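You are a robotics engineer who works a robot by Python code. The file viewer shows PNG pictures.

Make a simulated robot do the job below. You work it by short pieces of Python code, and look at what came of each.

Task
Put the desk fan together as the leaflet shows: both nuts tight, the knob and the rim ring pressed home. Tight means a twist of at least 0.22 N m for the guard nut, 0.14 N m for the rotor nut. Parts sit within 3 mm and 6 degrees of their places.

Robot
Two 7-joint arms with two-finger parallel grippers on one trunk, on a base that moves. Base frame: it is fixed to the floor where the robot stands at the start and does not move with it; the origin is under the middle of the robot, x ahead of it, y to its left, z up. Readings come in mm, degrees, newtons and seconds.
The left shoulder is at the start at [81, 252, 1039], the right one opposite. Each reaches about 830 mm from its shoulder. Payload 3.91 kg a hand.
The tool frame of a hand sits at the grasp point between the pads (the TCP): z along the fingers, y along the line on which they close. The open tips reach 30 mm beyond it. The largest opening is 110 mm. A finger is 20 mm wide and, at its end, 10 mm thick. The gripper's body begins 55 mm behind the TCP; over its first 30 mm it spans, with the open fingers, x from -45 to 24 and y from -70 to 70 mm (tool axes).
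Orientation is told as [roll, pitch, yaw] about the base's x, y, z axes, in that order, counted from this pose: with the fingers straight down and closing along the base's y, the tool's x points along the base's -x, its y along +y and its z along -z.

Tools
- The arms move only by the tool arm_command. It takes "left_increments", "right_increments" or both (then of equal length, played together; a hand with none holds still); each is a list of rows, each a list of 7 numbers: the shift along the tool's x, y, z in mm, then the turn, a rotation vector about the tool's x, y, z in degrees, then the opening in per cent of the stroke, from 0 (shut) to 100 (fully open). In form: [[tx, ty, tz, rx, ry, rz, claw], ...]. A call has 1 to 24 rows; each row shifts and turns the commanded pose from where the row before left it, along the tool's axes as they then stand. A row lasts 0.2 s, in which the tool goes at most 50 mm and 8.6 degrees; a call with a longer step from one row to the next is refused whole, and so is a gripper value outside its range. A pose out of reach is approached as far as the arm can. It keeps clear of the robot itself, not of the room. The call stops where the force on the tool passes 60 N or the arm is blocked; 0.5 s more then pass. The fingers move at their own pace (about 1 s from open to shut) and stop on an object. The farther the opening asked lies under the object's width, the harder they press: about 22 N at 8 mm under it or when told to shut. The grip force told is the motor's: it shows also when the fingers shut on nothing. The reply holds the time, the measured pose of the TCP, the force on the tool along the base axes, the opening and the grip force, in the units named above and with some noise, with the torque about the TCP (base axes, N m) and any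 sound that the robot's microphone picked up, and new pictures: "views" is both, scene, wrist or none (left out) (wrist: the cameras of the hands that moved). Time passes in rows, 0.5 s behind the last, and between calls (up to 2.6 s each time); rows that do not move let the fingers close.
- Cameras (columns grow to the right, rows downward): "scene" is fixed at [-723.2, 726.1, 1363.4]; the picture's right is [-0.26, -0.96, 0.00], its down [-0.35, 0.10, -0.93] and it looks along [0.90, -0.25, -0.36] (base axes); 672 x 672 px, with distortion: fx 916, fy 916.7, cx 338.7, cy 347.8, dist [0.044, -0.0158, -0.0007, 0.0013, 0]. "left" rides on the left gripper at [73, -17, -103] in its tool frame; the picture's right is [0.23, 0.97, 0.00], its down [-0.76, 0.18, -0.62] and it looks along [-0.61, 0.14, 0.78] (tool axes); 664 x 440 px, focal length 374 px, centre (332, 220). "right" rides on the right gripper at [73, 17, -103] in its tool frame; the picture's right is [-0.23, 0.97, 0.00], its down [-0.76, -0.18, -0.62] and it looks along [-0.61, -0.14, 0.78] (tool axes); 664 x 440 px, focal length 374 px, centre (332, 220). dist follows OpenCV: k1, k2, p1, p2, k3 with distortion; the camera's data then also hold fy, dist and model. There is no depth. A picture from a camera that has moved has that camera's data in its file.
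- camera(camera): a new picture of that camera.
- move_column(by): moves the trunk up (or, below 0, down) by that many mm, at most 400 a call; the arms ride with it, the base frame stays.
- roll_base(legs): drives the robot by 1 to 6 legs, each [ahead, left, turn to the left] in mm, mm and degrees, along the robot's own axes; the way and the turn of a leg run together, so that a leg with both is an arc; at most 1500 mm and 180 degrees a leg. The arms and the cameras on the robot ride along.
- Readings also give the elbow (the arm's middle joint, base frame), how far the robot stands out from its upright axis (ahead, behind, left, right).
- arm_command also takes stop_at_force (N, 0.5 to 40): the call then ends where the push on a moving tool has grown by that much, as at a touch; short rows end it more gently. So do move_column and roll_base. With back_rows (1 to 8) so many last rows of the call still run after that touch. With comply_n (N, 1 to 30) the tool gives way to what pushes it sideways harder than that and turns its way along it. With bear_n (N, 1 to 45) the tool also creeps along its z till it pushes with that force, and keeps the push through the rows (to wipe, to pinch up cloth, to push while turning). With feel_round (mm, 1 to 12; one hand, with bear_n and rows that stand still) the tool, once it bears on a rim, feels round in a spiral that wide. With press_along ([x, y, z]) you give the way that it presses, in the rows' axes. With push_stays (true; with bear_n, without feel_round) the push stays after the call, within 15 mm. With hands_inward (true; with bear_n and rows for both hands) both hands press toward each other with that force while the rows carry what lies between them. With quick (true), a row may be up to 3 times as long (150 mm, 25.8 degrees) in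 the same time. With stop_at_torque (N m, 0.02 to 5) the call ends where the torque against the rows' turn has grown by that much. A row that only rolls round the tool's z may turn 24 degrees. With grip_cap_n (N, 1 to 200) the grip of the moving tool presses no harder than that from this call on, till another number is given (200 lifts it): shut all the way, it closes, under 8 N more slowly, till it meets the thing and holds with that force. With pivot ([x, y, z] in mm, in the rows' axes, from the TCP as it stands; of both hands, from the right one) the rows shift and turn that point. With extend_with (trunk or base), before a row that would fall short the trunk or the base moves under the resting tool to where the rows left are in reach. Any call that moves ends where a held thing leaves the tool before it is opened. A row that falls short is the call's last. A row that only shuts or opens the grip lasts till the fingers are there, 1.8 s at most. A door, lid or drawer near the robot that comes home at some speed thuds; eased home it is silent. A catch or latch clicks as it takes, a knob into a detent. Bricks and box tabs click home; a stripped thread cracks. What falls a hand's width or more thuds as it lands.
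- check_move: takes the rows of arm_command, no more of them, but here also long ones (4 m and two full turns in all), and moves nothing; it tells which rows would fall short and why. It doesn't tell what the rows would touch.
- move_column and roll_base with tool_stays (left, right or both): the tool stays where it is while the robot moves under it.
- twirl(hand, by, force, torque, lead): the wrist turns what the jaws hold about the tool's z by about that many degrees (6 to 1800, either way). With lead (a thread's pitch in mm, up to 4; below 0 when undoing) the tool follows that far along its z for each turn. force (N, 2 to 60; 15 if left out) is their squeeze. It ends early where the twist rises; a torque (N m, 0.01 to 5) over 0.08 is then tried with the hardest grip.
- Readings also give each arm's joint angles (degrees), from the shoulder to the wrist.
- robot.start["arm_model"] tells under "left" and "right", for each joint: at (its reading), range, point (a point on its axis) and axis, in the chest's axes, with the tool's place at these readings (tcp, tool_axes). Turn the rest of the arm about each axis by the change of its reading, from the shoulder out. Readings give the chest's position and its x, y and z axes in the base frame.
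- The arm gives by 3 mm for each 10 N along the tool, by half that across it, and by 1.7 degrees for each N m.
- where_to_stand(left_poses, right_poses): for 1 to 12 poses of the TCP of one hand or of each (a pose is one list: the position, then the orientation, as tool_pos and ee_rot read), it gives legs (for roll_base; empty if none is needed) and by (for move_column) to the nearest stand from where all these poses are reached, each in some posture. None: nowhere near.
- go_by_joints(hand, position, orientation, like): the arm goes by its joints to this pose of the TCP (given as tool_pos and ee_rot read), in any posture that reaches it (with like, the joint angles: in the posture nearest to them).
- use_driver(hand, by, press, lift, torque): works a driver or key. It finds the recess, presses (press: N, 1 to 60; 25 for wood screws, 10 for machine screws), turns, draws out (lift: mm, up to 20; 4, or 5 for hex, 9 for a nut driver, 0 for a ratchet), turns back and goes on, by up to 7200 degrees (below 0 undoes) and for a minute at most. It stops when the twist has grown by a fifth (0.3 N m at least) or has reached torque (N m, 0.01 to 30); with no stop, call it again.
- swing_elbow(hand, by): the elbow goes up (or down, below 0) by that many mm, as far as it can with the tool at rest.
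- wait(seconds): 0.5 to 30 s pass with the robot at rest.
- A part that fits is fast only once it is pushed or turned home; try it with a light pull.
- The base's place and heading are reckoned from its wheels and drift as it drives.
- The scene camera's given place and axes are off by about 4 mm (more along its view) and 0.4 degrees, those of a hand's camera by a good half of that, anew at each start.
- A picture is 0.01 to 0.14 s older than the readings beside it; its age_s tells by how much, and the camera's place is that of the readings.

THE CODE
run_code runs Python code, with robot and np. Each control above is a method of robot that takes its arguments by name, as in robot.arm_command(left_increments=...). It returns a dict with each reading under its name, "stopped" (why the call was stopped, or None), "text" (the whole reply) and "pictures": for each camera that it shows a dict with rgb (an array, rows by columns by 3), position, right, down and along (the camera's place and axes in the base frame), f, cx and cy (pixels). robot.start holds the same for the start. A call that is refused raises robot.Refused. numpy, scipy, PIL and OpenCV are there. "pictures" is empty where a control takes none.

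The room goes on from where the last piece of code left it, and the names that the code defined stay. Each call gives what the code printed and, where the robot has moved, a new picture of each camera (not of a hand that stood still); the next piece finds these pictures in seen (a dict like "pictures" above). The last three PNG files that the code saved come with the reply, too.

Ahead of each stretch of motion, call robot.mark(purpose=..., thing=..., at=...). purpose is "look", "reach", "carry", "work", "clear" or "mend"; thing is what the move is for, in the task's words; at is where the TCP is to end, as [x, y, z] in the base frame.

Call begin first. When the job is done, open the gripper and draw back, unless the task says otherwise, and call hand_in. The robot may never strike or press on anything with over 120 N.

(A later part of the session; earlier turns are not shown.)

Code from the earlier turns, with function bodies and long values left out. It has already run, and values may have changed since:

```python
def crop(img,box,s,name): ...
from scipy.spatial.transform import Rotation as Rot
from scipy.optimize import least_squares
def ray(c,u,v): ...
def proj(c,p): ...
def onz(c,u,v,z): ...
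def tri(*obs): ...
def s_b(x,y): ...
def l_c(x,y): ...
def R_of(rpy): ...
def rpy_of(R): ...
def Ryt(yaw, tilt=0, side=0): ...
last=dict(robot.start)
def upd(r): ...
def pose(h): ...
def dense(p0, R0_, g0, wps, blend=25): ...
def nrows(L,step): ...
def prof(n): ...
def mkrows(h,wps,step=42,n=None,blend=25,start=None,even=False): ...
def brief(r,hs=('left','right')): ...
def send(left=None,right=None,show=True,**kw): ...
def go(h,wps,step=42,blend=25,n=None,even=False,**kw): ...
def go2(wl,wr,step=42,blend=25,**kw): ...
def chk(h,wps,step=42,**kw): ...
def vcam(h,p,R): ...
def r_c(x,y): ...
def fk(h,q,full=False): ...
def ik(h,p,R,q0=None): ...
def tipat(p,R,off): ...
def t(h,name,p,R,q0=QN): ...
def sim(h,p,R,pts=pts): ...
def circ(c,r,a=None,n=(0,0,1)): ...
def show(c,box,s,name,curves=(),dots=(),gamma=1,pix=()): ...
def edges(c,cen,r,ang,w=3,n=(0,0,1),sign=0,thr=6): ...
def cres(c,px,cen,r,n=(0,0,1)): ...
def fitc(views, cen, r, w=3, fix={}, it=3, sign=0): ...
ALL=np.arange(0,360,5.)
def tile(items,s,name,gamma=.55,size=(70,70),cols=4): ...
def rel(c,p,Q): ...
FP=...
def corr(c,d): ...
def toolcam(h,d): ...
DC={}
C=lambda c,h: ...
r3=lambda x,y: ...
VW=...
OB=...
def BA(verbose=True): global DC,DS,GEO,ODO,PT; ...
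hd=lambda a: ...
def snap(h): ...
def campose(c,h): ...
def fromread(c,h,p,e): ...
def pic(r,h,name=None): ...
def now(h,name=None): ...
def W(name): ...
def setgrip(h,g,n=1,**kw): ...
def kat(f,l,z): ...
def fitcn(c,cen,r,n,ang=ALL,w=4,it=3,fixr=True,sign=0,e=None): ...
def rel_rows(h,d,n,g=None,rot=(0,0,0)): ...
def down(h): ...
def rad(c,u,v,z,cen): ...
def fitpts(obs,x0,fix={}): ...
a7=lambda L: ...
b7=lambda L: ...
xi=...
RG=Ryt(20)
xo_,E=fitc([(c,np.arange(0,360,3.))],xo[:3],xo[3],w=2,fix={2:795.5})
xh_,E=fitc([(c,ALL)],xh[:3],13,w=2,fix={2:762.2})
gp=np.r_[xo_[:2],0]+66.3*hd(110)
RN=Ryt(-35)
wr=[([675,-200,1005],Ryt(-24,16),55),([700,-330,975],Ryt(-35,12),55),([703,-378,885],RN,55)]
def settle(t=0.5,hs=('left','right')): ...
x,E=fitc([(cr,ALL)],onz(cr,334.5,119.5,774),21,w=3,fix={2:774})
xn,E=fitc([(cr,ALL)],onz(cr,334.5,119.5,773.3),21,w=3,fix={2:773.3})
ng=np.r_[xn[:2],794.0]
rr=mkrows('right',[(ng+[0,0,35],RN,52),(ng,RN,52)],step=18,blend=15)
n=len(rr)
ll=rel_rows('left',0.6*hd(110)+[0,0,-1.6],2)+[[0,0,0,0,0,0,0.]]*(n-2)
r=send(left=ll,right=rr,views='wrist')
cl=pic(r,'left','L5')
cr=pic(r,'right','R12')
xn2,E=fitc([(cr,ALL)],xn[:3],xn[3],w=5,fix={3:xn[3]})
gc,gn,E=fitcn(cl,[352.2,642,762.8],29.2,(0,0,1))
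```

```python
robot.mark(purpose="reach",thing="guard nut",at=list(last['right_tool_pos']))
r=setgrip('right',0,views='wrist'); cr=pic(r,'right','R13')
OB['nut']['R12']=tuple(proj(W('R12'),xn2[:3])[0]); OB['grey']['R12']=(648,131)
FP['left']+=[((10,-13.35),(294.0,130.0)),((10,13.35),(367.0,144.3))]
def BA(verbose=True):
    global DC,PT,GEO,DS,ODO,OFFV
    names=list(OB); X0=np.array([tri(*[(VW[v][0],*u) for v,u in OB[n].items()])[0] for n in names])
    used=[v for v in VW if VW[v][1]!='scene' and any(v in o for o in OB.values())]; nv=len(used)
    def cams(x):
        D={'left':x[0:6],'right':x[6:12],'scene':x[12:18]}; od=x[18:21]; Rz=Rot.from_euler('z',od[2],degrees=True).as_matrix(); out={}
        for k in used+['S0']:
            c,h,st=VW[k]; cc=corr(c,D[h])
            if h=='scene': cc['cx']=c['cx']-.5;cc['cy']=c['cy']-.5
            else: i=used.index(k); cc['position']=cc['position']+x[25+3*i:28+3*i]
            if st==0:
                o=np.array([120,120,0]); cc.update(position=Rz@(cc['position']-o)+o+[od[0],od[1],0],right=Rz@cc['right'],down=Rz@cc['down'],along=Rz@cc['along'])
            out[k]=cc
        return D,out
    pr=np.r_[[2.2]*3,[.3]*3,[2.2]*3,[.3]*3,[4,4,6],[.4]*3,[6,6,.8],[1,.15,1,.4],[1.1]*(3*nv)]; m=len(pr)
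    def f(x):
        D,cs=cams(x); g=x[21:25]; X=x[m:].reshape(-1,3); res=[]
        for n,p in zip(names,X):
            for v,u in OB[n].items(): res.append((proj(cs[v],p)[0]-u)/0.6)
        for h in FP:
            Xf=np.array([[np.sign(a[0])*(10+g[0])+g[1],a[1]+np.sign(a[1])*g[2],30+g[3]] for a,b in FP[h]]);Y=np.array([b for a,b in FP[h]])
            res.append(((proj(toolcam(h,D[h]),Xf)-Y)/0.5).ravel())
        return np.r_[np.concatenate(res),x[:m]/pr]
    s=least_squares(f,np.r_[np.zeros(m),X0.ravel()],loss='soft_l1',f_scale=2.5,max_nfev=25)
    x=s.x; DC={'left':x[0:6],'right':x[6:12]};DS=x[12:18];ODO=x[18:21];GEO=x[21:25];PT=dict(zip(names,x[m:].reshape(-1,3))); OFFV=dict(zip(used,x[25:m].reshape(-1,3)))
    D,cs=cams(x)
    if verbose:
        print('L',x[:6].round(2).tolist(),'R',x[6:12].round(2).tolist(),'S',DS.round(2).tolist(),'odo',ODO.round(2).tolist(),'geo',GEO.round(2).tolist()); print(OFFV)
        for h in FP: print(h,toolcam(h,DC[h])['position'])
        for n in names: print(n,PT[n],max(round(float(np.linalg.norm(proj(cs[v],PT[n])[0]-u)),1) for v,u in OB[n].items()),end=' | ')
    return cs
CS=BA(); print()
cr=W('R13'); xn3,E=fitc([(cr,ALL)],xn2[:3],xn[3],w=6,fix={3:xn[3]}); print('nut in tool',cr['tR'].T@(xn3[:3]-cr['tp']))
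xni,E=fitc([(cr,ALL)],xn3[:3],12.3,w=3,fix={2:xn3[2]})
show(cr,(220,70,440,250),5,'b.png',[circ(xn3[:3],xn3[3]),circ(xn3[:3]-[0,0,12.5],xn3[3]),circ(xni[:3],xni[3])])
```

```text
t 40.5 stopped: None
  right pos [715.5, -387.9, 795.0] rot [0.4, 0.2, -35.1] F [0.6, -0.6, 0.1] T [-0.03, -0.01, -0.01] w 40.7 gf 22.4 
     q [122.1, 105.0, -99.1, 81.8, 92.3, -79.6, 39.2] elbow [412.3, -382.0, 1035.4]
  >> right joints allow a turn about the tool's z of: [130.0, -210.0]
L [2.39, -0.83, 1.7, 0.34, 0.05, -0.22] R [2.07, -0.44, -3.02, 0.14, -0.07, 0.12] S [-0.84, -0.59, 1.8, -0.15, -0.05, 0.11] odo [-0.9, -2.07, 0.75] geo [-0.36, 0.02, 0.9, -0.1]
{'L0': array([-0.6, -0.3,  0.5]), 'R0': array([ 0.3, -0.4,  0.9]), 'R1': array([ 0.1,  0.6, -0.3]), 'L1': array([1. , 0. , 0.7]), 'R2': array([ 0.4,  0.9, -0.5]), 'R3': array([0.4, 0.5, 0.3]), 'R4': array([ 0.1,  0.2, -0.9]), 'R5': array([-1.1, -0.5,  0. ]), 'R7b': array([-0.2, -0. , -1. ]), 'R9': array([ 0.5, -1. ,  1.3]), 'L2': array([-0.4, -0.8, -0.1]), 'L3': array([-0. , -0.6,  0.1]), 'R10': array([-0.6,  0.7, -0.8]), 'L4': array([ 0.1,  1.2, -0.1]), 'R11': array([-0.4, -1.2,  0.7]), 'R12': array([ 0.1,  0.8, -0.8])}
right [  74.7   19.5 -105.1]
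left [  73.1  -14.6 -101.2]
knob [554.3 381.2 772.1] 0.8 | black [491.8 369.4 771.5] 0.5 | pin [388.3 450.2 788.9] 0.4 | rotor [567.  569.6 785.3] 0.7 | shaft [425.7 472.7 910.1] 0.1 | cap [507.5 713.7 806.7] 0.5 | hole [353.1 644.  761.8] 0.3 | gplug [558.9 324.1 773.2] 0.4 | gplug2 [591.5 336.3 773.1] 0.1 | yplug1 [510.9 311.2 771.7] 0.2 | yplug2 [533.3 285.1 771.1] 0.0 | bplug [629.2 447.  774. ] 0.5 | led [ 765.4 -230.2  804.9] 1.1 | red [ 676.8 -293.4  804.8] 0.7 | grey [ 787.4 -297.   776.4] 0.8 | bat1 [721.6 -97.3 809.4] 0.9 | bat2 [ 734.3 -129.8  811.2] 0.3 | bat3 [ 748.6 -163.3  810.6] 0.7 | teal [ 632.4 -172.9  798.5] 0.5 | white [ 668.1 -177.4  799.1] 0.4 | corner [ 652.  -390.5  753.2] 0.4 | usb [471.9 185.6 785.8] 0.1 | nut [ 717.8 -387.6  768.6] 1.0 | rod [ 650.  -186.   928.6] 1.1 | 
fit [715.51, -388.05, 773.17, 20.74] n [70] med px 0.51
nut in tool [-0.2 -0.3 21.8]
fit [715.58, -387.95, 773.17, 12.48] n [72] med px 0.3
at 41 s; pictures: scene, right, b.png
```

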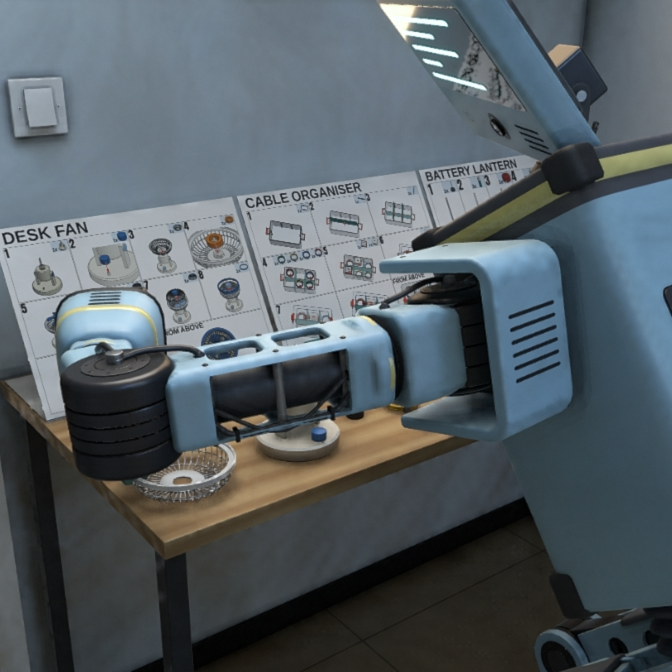

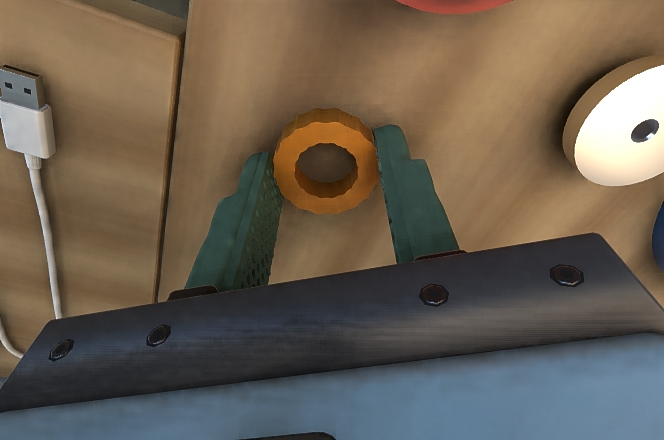

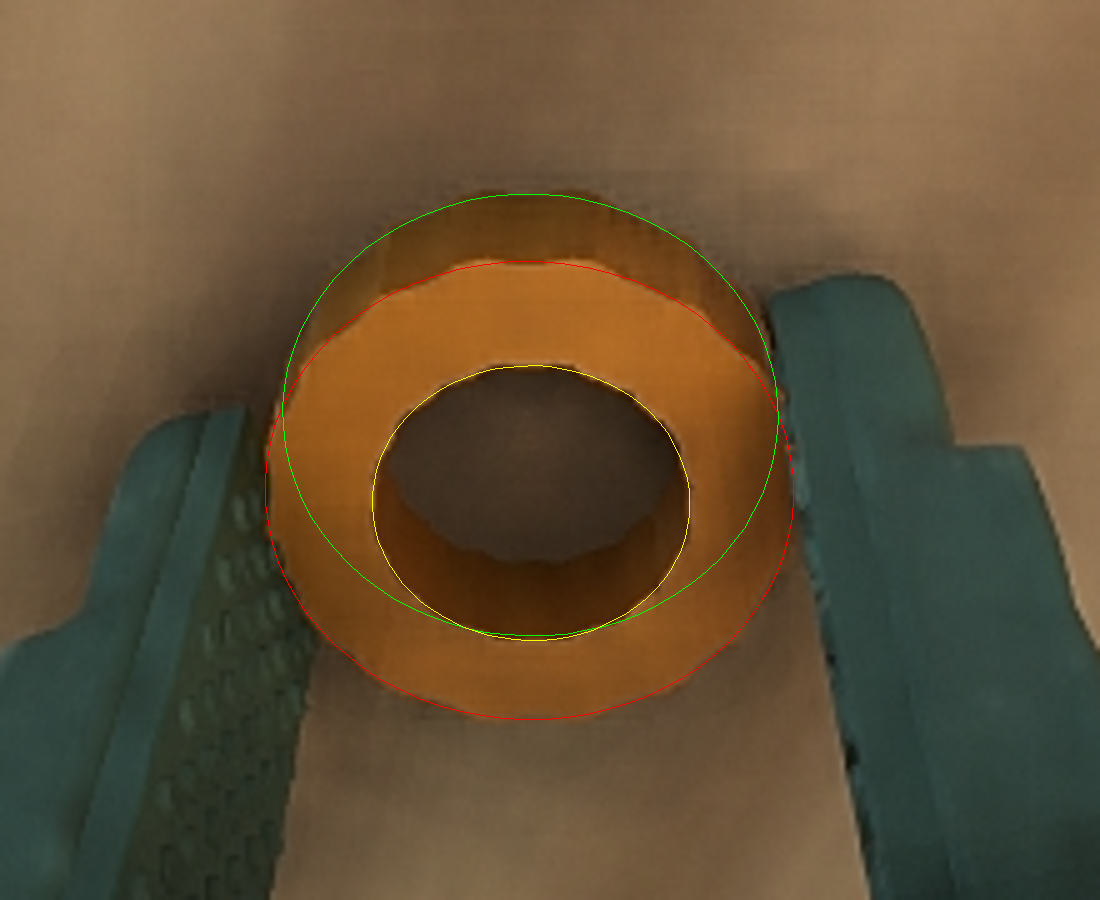

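```python
ax=np.array([425.4,472.6,0]); pl=pose('left')[0]; pr_=pose('right')[0]
gt=ax+66.3*hd(110)+[0,0,982]
wl=[(pl+[0,0,75],RG),(pl+[15,-35,160],RG),(gt+[-15,35,6],RG),(gt,RG)]
wr=[(pr_+[0,0,90],RN),([705,-345,975],Ryt(-35,12)),([675,-200,1008],Ryt(-24,16)),([630,30,1000],Ryt(10,8)),([575,220,975],Ryt(45,0))]
chk('left',wl);chk('right',wr,step=46)
```

```text
10 rows: every row is in reach
23 rows: every row is in reach
at 41 s; pictures: scene
```

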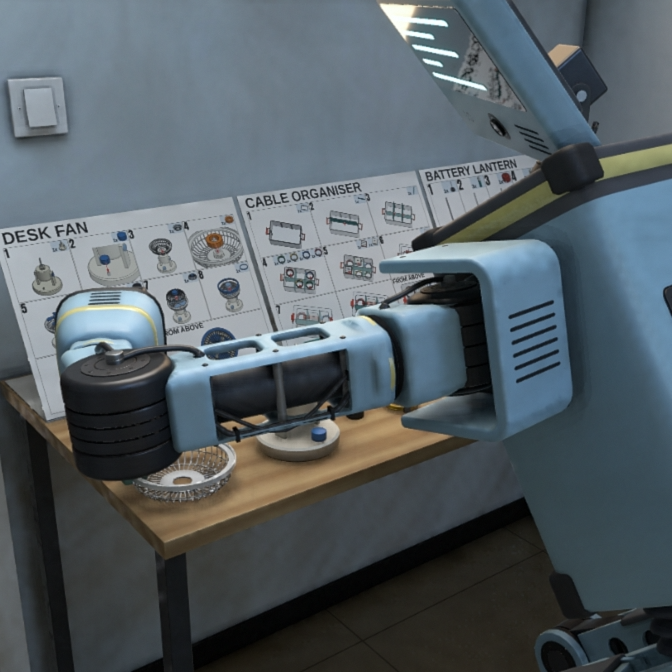

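```python
robot.mark(purpose="carry",thing="rear guard",at=(gt-[0,0,66]).tolist())
r=go2(wl[:2],wr[:3],step=44,views='wrist')
cl=pic(r,'left','L6');cr=pic(r,'right','R14')
def guard(cl,t0=np.array([0,-66.3,55.]),n0=np.array([0,0,-1.])):
    gc,gn,E=fitcn(cl,cl['tp']+cl['tR']@t0,29.2,cl['tR']@n0,w=8); print('guard plate in tool',cl['tR'].T@(gc-cl['tp']),(cl['tR'].T@gn).round(3).tolist()); return gc,gn
gc,gn=guard(cl)
show(cl,(0,0,460,260),3,'a.png',[circ(gc,29.2,n=gn),circ(gc+33*gn,71.5,n=gn),circ(gc+29.4*gn,62,n=gn)])
```

```text
t 43.1 stopped: None
  left pos [344.1, 670.4, 974.5] rot [0.4, -0.1, 20.1] F [-0.1, 0.3, -0.8] T [0.03, 0.01, 0.01] w 8.6 gf 22.2 
     q [127.6, 70.3, -73.0, 111.4, 98.8, -108.9, 35.0] elbow [57.1, 716.9, 1062.3]
  right pos [675.8, -199.2, 1006.1] rot [-0.3, -16.1, -23.8] F [-0.1, 0.3, -0.8] T [-0.05, -0.02, 0.0] w 40.7 gf 22.2 
     q [128.8, 100.5, -66.1, 120.9, 88.5, -110.5, 68.6] elbow [433.7, -373.5, 1052.0]
  >> left joints allow a turn about the tool's z of: [200.0, -130.0] | right joints allow a turn about the tool's z of: [100.0, -240.0]
cen [363.7, 611.6, 924.47] n [-0.052, 0.056, 0.997] tilt 4.4 med 0.24 50
guard plate in tool [  1.9 -62.3  49.6] [0.028, 0.077, -0.997]
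at 43 s; pictures: scene, right, left, a.png
```

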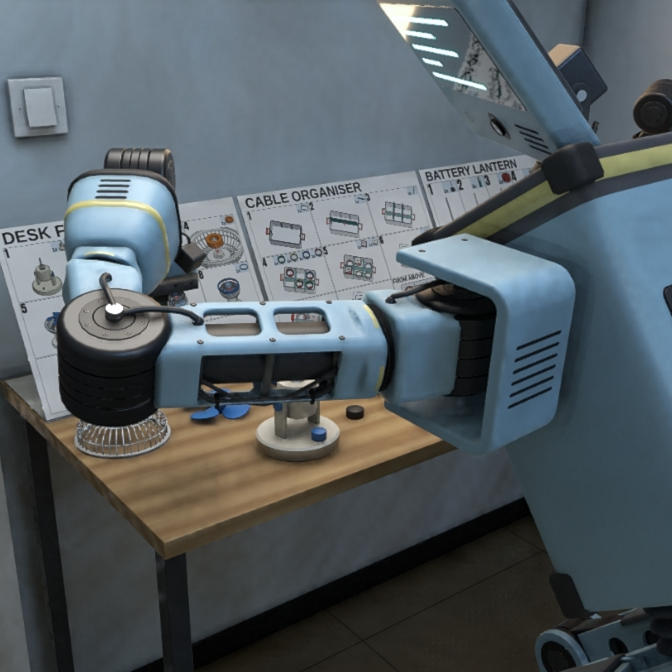

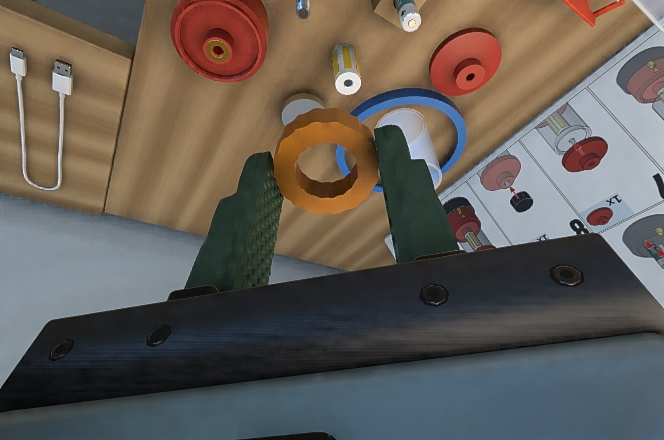

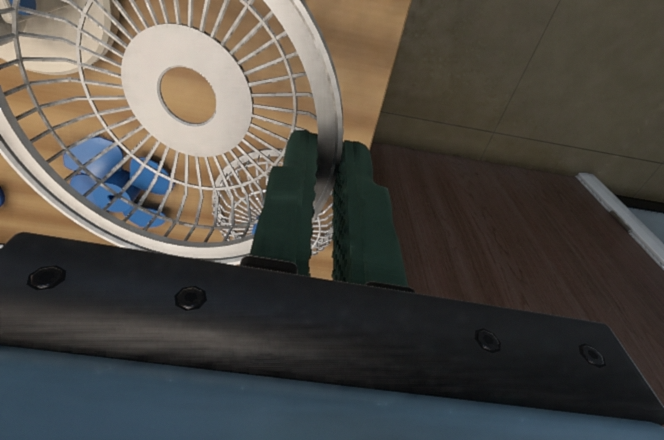

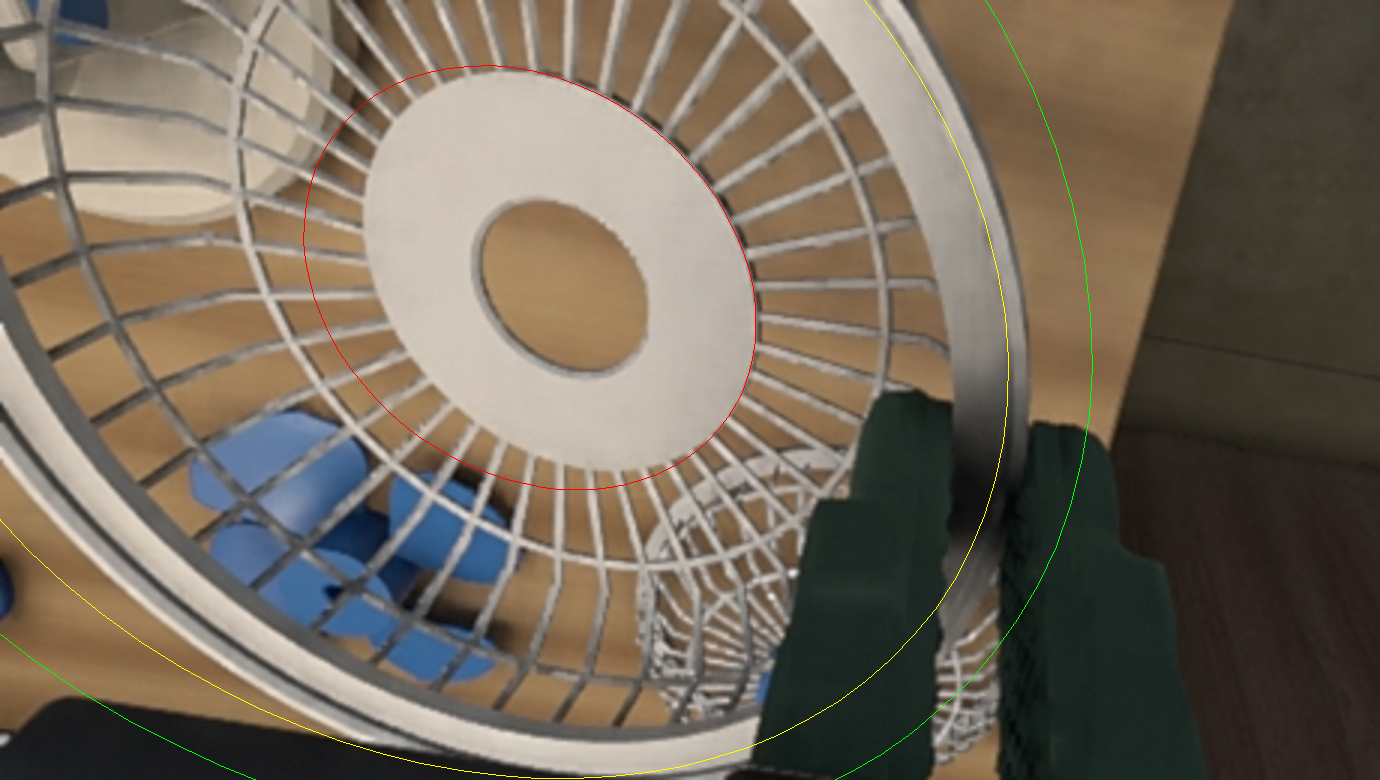

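```python
def fitrigid(c,cen,n,spec,w=4,it=4):
    # spec: list of (radius,height,angles,sign)
    x=np.r_[cen,n[0]/n[2],n[1]/n[2]]
    def nn(y): v=np.r_[y[3:],1]; return v/np.linalg.norm(v)
    for k in range(it):
        E=[edges(c,x[:3]+h*nn(x),r,a,w if k<2 else min(w,2),n=nn(x),sign=sg) for r,h,a,sg in spec]
        s=least_squares(lambda y:np.concatenate([cres(c,e,y[:3]+sp[1]*nn(y),sp[0],nn(y)) for e,sp in zip(E,spec) if len(e)]),x,loss='cauchy',f_scale=.5,x_scale=[1,1,1,.03,.03]); x=s.x
    n=nn(x); print('cen',x[:3].round(2).tolist(),'n',n.round(3).tolist(),'tilt',np.degrees(np.arccos(n[2])).round(1),'med',np.median(abs(s.fun)).round(2),[len(e) for e in E])
    if 'tp' in c: print('   in tool',(c['tR'].T@(x[:3]-c['tp'])).round(2).tolist(),(c['tR'].T@n).round(3).tolist())
    return x[:3],n,np.concatenate(E)
e=np.array([(x/3-.5,y/3-.5) for x,y in[(363,220),(500,70),(755,330),(620,470),(400,340),(690,165),(700,447),(400,115)]])
gc,gn,_=fitcn(cl,cl['tp']+cl['tR']@np.array([0,-62,63.]),29.2,cl['tR']@np.array([0,-.14,-1.]),e=e)
gc,gn,E=fitrigid(cl,gc,gn,[(29.2,0,ALL,-1)],w=2)
gc,gn,E=fitrigid(cl,gc,gn,[(29.2,0,ALL,-1),(71.5,33,np.r_[120:170:3,290:360:3],-1)],w=3)
show(cl,(0,0,460,260),3,'a.png',[circ(gc,29.2,n=gn),circ(gc+33*gn,71.5,n=gn),circ(gc+29.4*gn,62,n=gn),circ(gc,13.3,n=gn)],pix=E)
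```

```text
cen [366.78, 612.31, 913.2] n [0.034, -0.142, 0.989] tilt 8.4 med 0.12 8
cen [367.04, 612.34, 912.44] n [0.035, -0.122, 0.992] tilt 7.3 med 0.12 [70]
   in tool [-1.48, -62.84, 61.63] [0.007, -0.119, -0.993]
cen [367.27, 612.31, 911.68] n [0.03, -0.107, 0.994] tilt 6.4 med 0.31 [70, 27]
   in tool [-1.69, -62.95, 62.39] [0.007, -0.104, -0.995]
at 43 s; pictures: a.png
```

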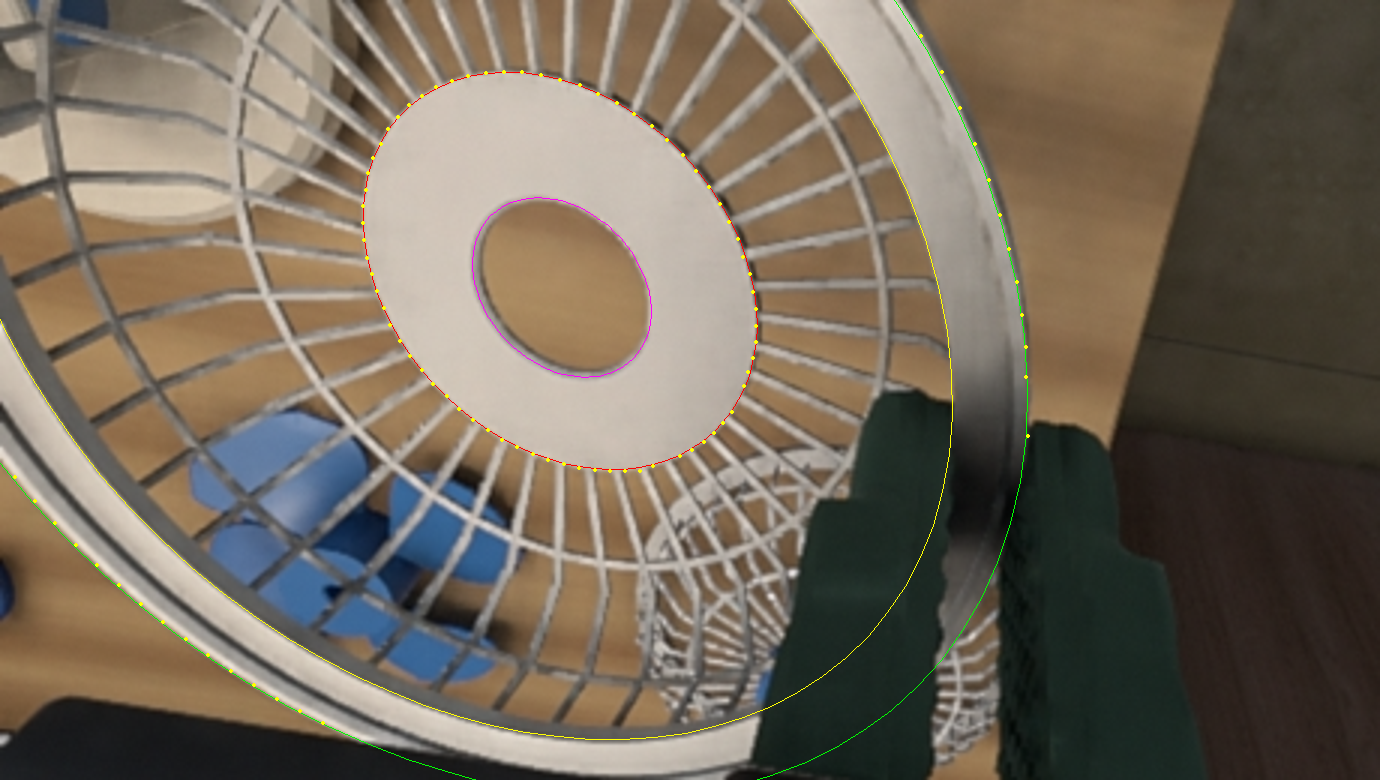

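```python
def level(R,n_tool):
    n=R@n_tool; v=np.cross(n,[0,0,1.]); s=np.linalg.norm(v)
    return Rot.from_rotvec(v/s*np.arcsin(s)).as_matrix()@R if s>1e-9 else R
def both_ok(**kw):
    t_=robot.check_move(**kw)['text']; 
    if 'every row is in reach' not in t_: raise Exception(t_)
_send=send
def send(left=None,right=None,show=True,check=True,**kw):
    a={}
    if left is not None: a['left_increments']=left
    if right is not None: a['right_increments']=right
    if check and max(np.abs(np.array(x)[:,:6]).sum() for x in a.values())>25: both_ok(**a)
    return _send(left,right,show,**kw)
GT=cl['tR'].T@(gc-cl['tp']); GN=cl['tR'].T@gn
RG2=level(RG,GN); print(rpy_of(RG2))
gt=tipat(ax+[0,0,930],RG2,GT); print(gt)
pl=pose('left')[0]
r=go2([(pl+[15,-35,18],RG2),(gt+[-12,30,6],RG2),(gt,RG2)],wr[3:],views='wrist')
cl=pic(r,'left','L7')
gc,gn,E=fitrigid(cl,cl['tp']+cl['tR']@GT,cl['tR']@GN,[(29.2,0,ALL,0),(71.5,33,np.r_[120:170:3,290:360:3],0)],w=3)
show(cl,(90,0,310,190),6,'a.png',[circ(gc,29.2,n=gn),circ(gc,13.3,n=gn),circ(ax+[0,0,860],27),circ(ax+[0,0,873],11),circ(ax+[0,0,910],2.5)])
```

```text
[-6.   0.4 20. ]
[400.6 537.1 985.5]
t 46.4 stopped: None
  left pos [400.2, 536.2, 985.6] rot [-5.8, 0.6, 19.9] F [0.9, -0.3, -0.9] T [0.04, -0.01, 0.0] w 8.6 gf 22.6 
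     q [126.5, 54.0, -70.6, 116.8, 106.0, -104.1, 58.4] elbow [147.5, 707.5, 1071.5]
  right pos [576.0, 220.8, 977.2] rot [0.2, -0.2, 45.0] F [0.1, 0.4, -0.3] T [0.03, 0.03, 0.0] w 40.7 gf 21.9 
     q [132.1, 34.3, -79.3, 112.4, 103.0, -101.4, 62.8] elbow [641.3, -73.8, 1099.9]
  >> left joints allow a turn about the tool's z of: [230.0, -120.0] | right joints allow a turn about the tool's z of: [110.0, -230.0]
cen [424.55, 472.0, 929.52] n [0.008, -0.006, 1.0] tilt 0.5 med 0.3 [69, 28]
   in tool [-1.62, -62.64, 62.72] [0.005, -0.109, -0.994]
at 46 s; pictures: scene, right, left, a.png
```

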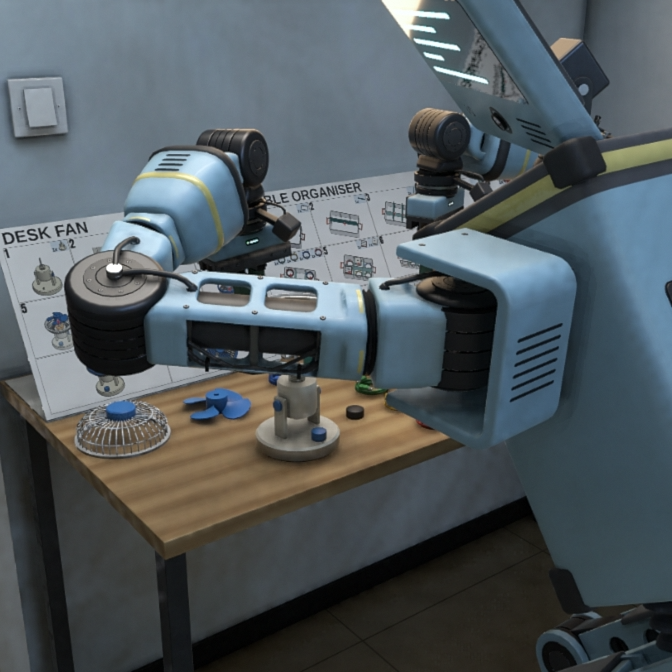

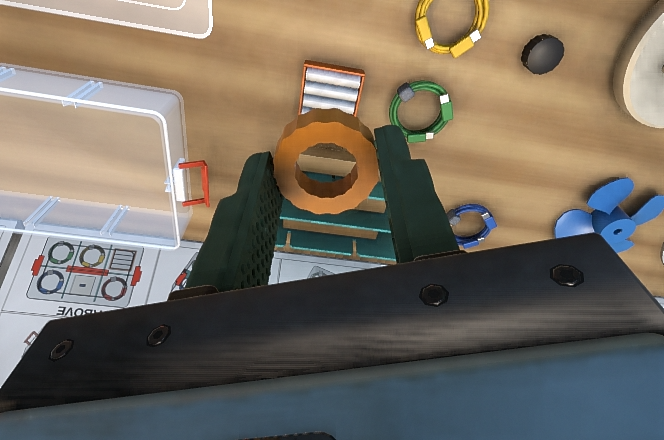

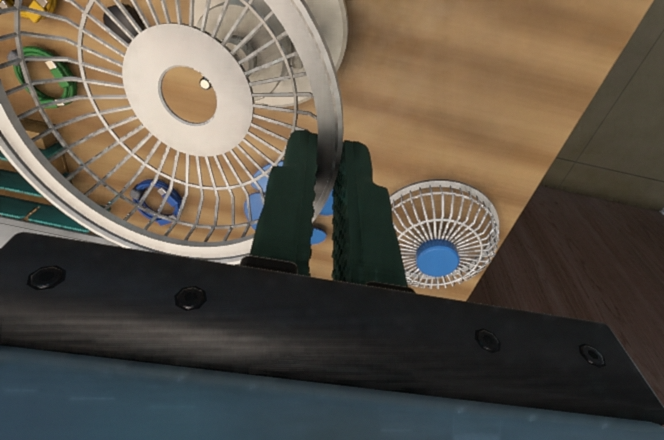

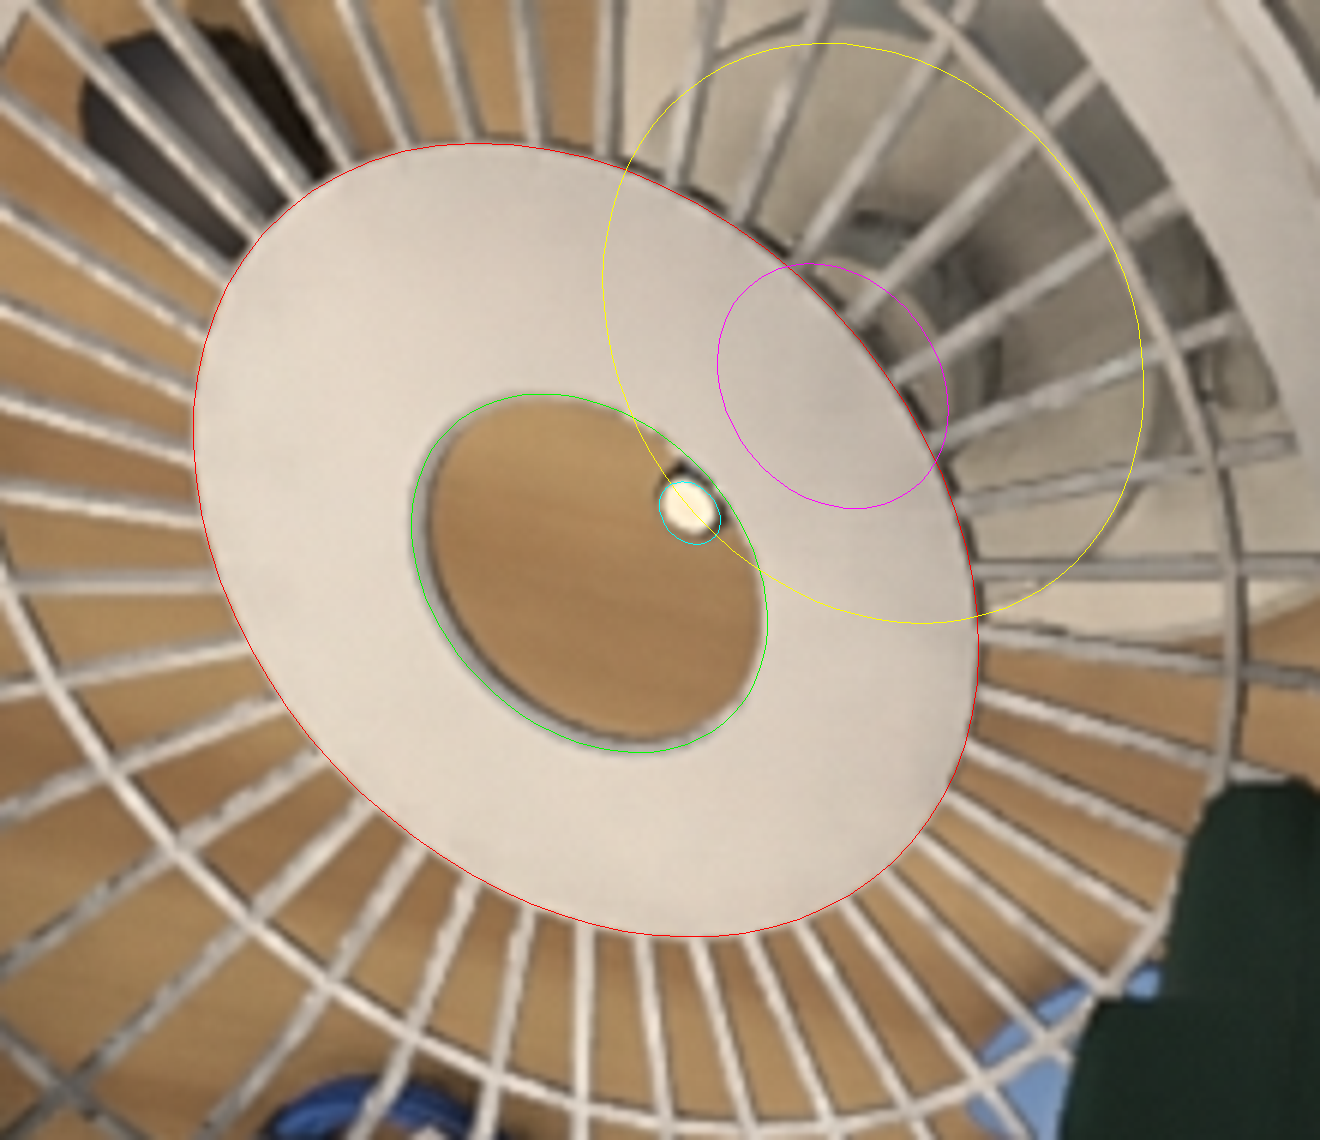

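```python
r=go('left',[(pose('left')[0]+[0.5,0.2,-51],pose('left')[1])],step=18,views='wrist')
cl=pic(r,'left','L8')
gc,gn,E=fitrigid(cl,cl['tp']+cl['tR']@GT,cl['tR']@GN,[(29.2,0,ALL,0),(71.5,33,np.r_[120:170:3,290:360:3],0)],w=3)
show(cl,(120,30,260,170),9,'a.png',[circ(gc,13.3,n=gn),circ(ax+[0,0,877],7),circ(ax+[0,0,873],10),circ(ax+[0,0,910],2.5)])
```

```text
t 47.6 stopped: None
  left pos [401.2, 536.3, 936.1] rot [-5.8, 0.5, 19.9] F [0.4, 0.0, -1.4] T [0.03, 0.0, 0.0] w 8.6 gf 21.9 
     q [121.7, 55.6, -72.1, 119.7, 101.0, -100.1, 57.9] elbow [140.5, 709.3, 1044.6]
  >> left joints allow a turn about the tool's z of: [230.0, -110.0]
cen [425.65, 472.15, 879.89] n [0.007, -0.007, 1.0] tilt 0.6 med 0.27 [71, 28]
   in tool [-1.65, -62.61, 62.84] [0.005, -0.11, -0.994]
at 48 s; pictures: scene, left, a.png
```

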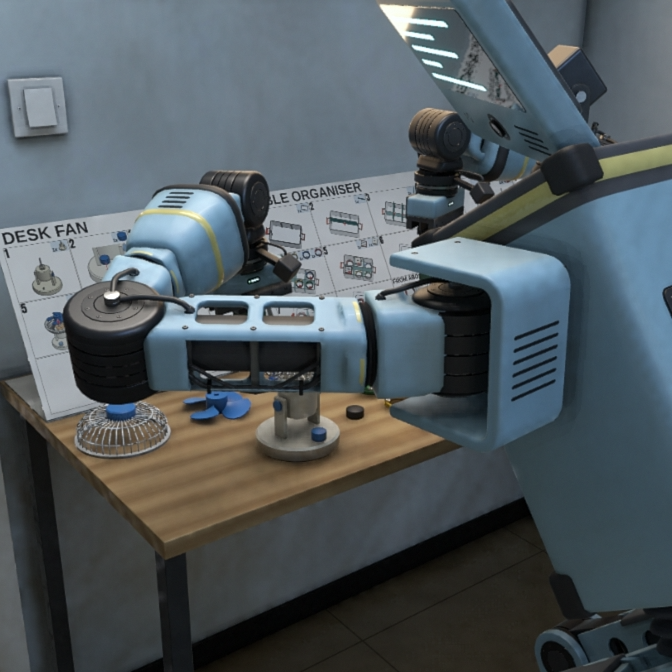

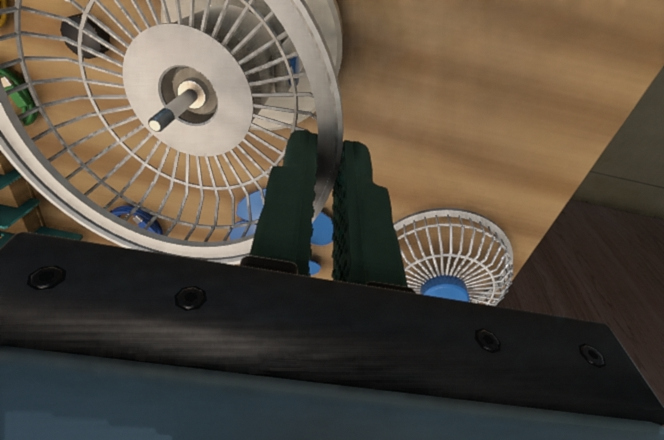

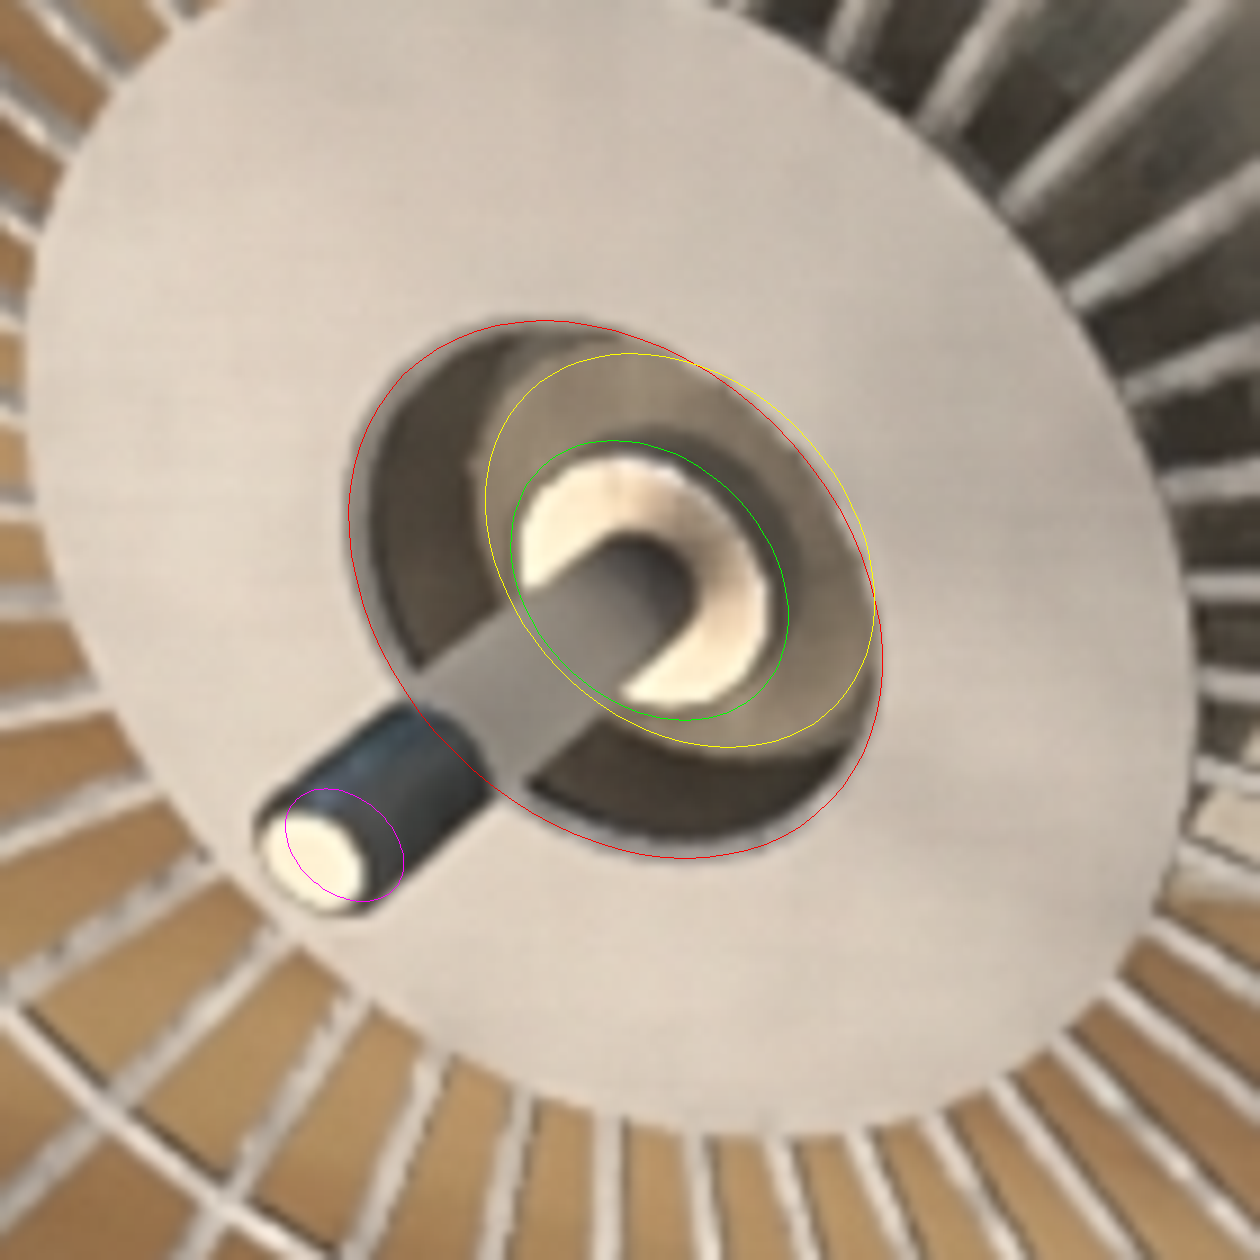

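```python
c3=CS['R3'];cL0=CS['L0']
xm,E=fitc([(c3,np.arange(0,360,4.)),(cL0,np.arange(0,360,4.))],[*ax[:2],860],27,w=3)
r5=lambda L:[(450+x/5-.5,y/5-.5) for x,y in L]; l7=lambda L:[(270+x/7-.5,y/7-.5) for x,y in L]
F={0:xm[0],1:xm[1]}
xcol=fitpts([(c3,r5([(838,890),(880,843),(925,828),(963,848),(860,913)])),(cL0,l7([(540,772),(600,714),(660,772)]))],[*ax[:2],876,6.3],F)
xbos=fitpts([(c3,r5([(775,868),(830,800),(920,770),(972,790)])),(cL0,l7([(500,745),(600,656),(697,745)]))],[*ax[:2],872,10.3],F)
print(tri((cL0,*l7([(617,925)])[0]),(CS['S0'],*s_b(986,100))))
show(c3,(570,120,664,225),10,'a.png',[circ(x[:3],x[3]) for x in(xcol,xbos)]+[circ(np.r_[xm[:2],911],3),circ(xm[:3],11.5)])
l9=lambda x,y:(120+x/9-.5,30+y/9-.5)
for dz in (-1,0,1,2,3): print(dz,onz(cl,*l9(644,580),xcol[2]+dz),onz(cl,*l9(310,860),911+dz))
print(gc)
```

```text
fit [424.93, 472.29, 859.91, 27.0] n [74, 86] med px 0.19
[424.93, 472.29, 878.8, 6.31] [ 0.5 -0.  -0.3 -0.5  0.5  0.2 -0.4  0.2]
[424.93, 472.29, 873.53, 10.47] [ 0.5 -0.3 -0.2 -0.3  0.3 -0.1  0.1]
(array([426.3, 472.6, 909.8]), [0.2, 0.2])
-1 [424.9 472.4 877.8] [426.9 471.5 910. ]
0 [424.4 472.7 878.8] [426.2 471.8 911. ]
1 [423.8 472.9 879.8] [425.5 472.1 912. ]
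2 [423.3 473.1 880.8] [424.8 472.4 913. ]
3 [422.7 473.3 881.8] [424.1 472.6 914. ]
[425.7 472.2 879.9]
at 48 s; pictures: a.png
```

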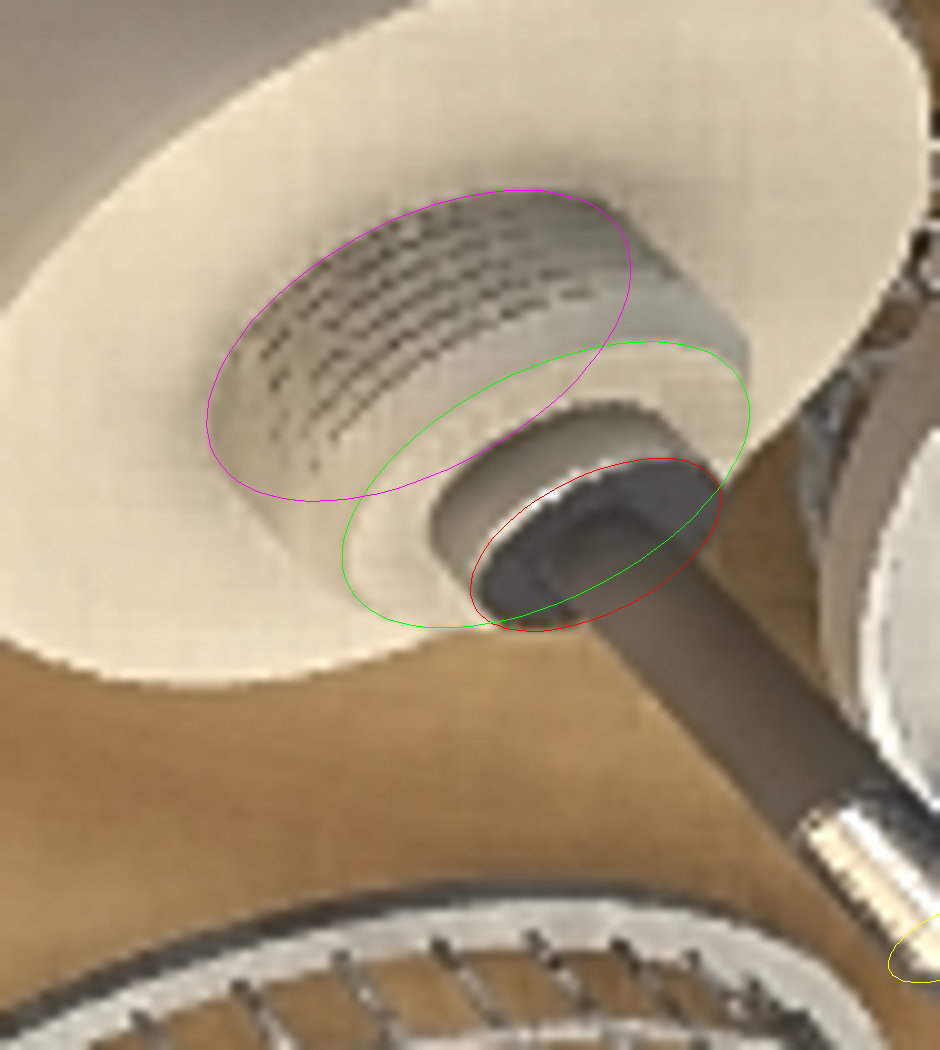

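```python
r=send(left=rel_rows('left',[-1,.3,-3],1)+rel_rows('left',[0,0,-14.7],4),stop_at_force=3,views='wrist')
cl=pic(r,'left','L9')
gc,gn,E=fitrigid(cl,cl['tp']+cl['tR']@GT,cl['tR']@GN,[(29.2,0,ALL,0),(71.5,33,np.r_[120:170:3,290:360:3],0)],w=4)
ax=np.array([424.7,472.5,0])
show(cl,(100,30,260,170),8,'a.png',[circ(gc,13.3,n=gn),circ(ax+[0,0,878.8],6.3),circ(ax+[0,0,873.5],10.5),circ(ax+[0,0,913],2.5)])
crop(snap('scene')['rgb'],(230,320,380,470),7,'b.png')
```

```text
t 48.9 stopped: None
  left pos [399.9, 536.5, 916.5] rot [-5.8, 0.5, 19.9] F [1.3, 0.7, 0.0] T [0.02, -0.03, 0.02] w 8.6 gf 22.0 
     q [119.5, 56.3, -72.9, 120.6, 98.8, -98.3, 57.5] elbow [138.7, 710.4, 1033.1]
  >> left joints allow a turn about the tool's z of: [230.0, -110.0]
cen [424.6, 472.24, 860.42] n [0.0, -0.005, 1.0] tilt 0.3 med 0.33 [71, 28]
   in tool [-1.84, -62.82, 62.73] [0.01, -0.106, -0.994]
at 49 s; pictures: scene, left, a.png, b.png
```

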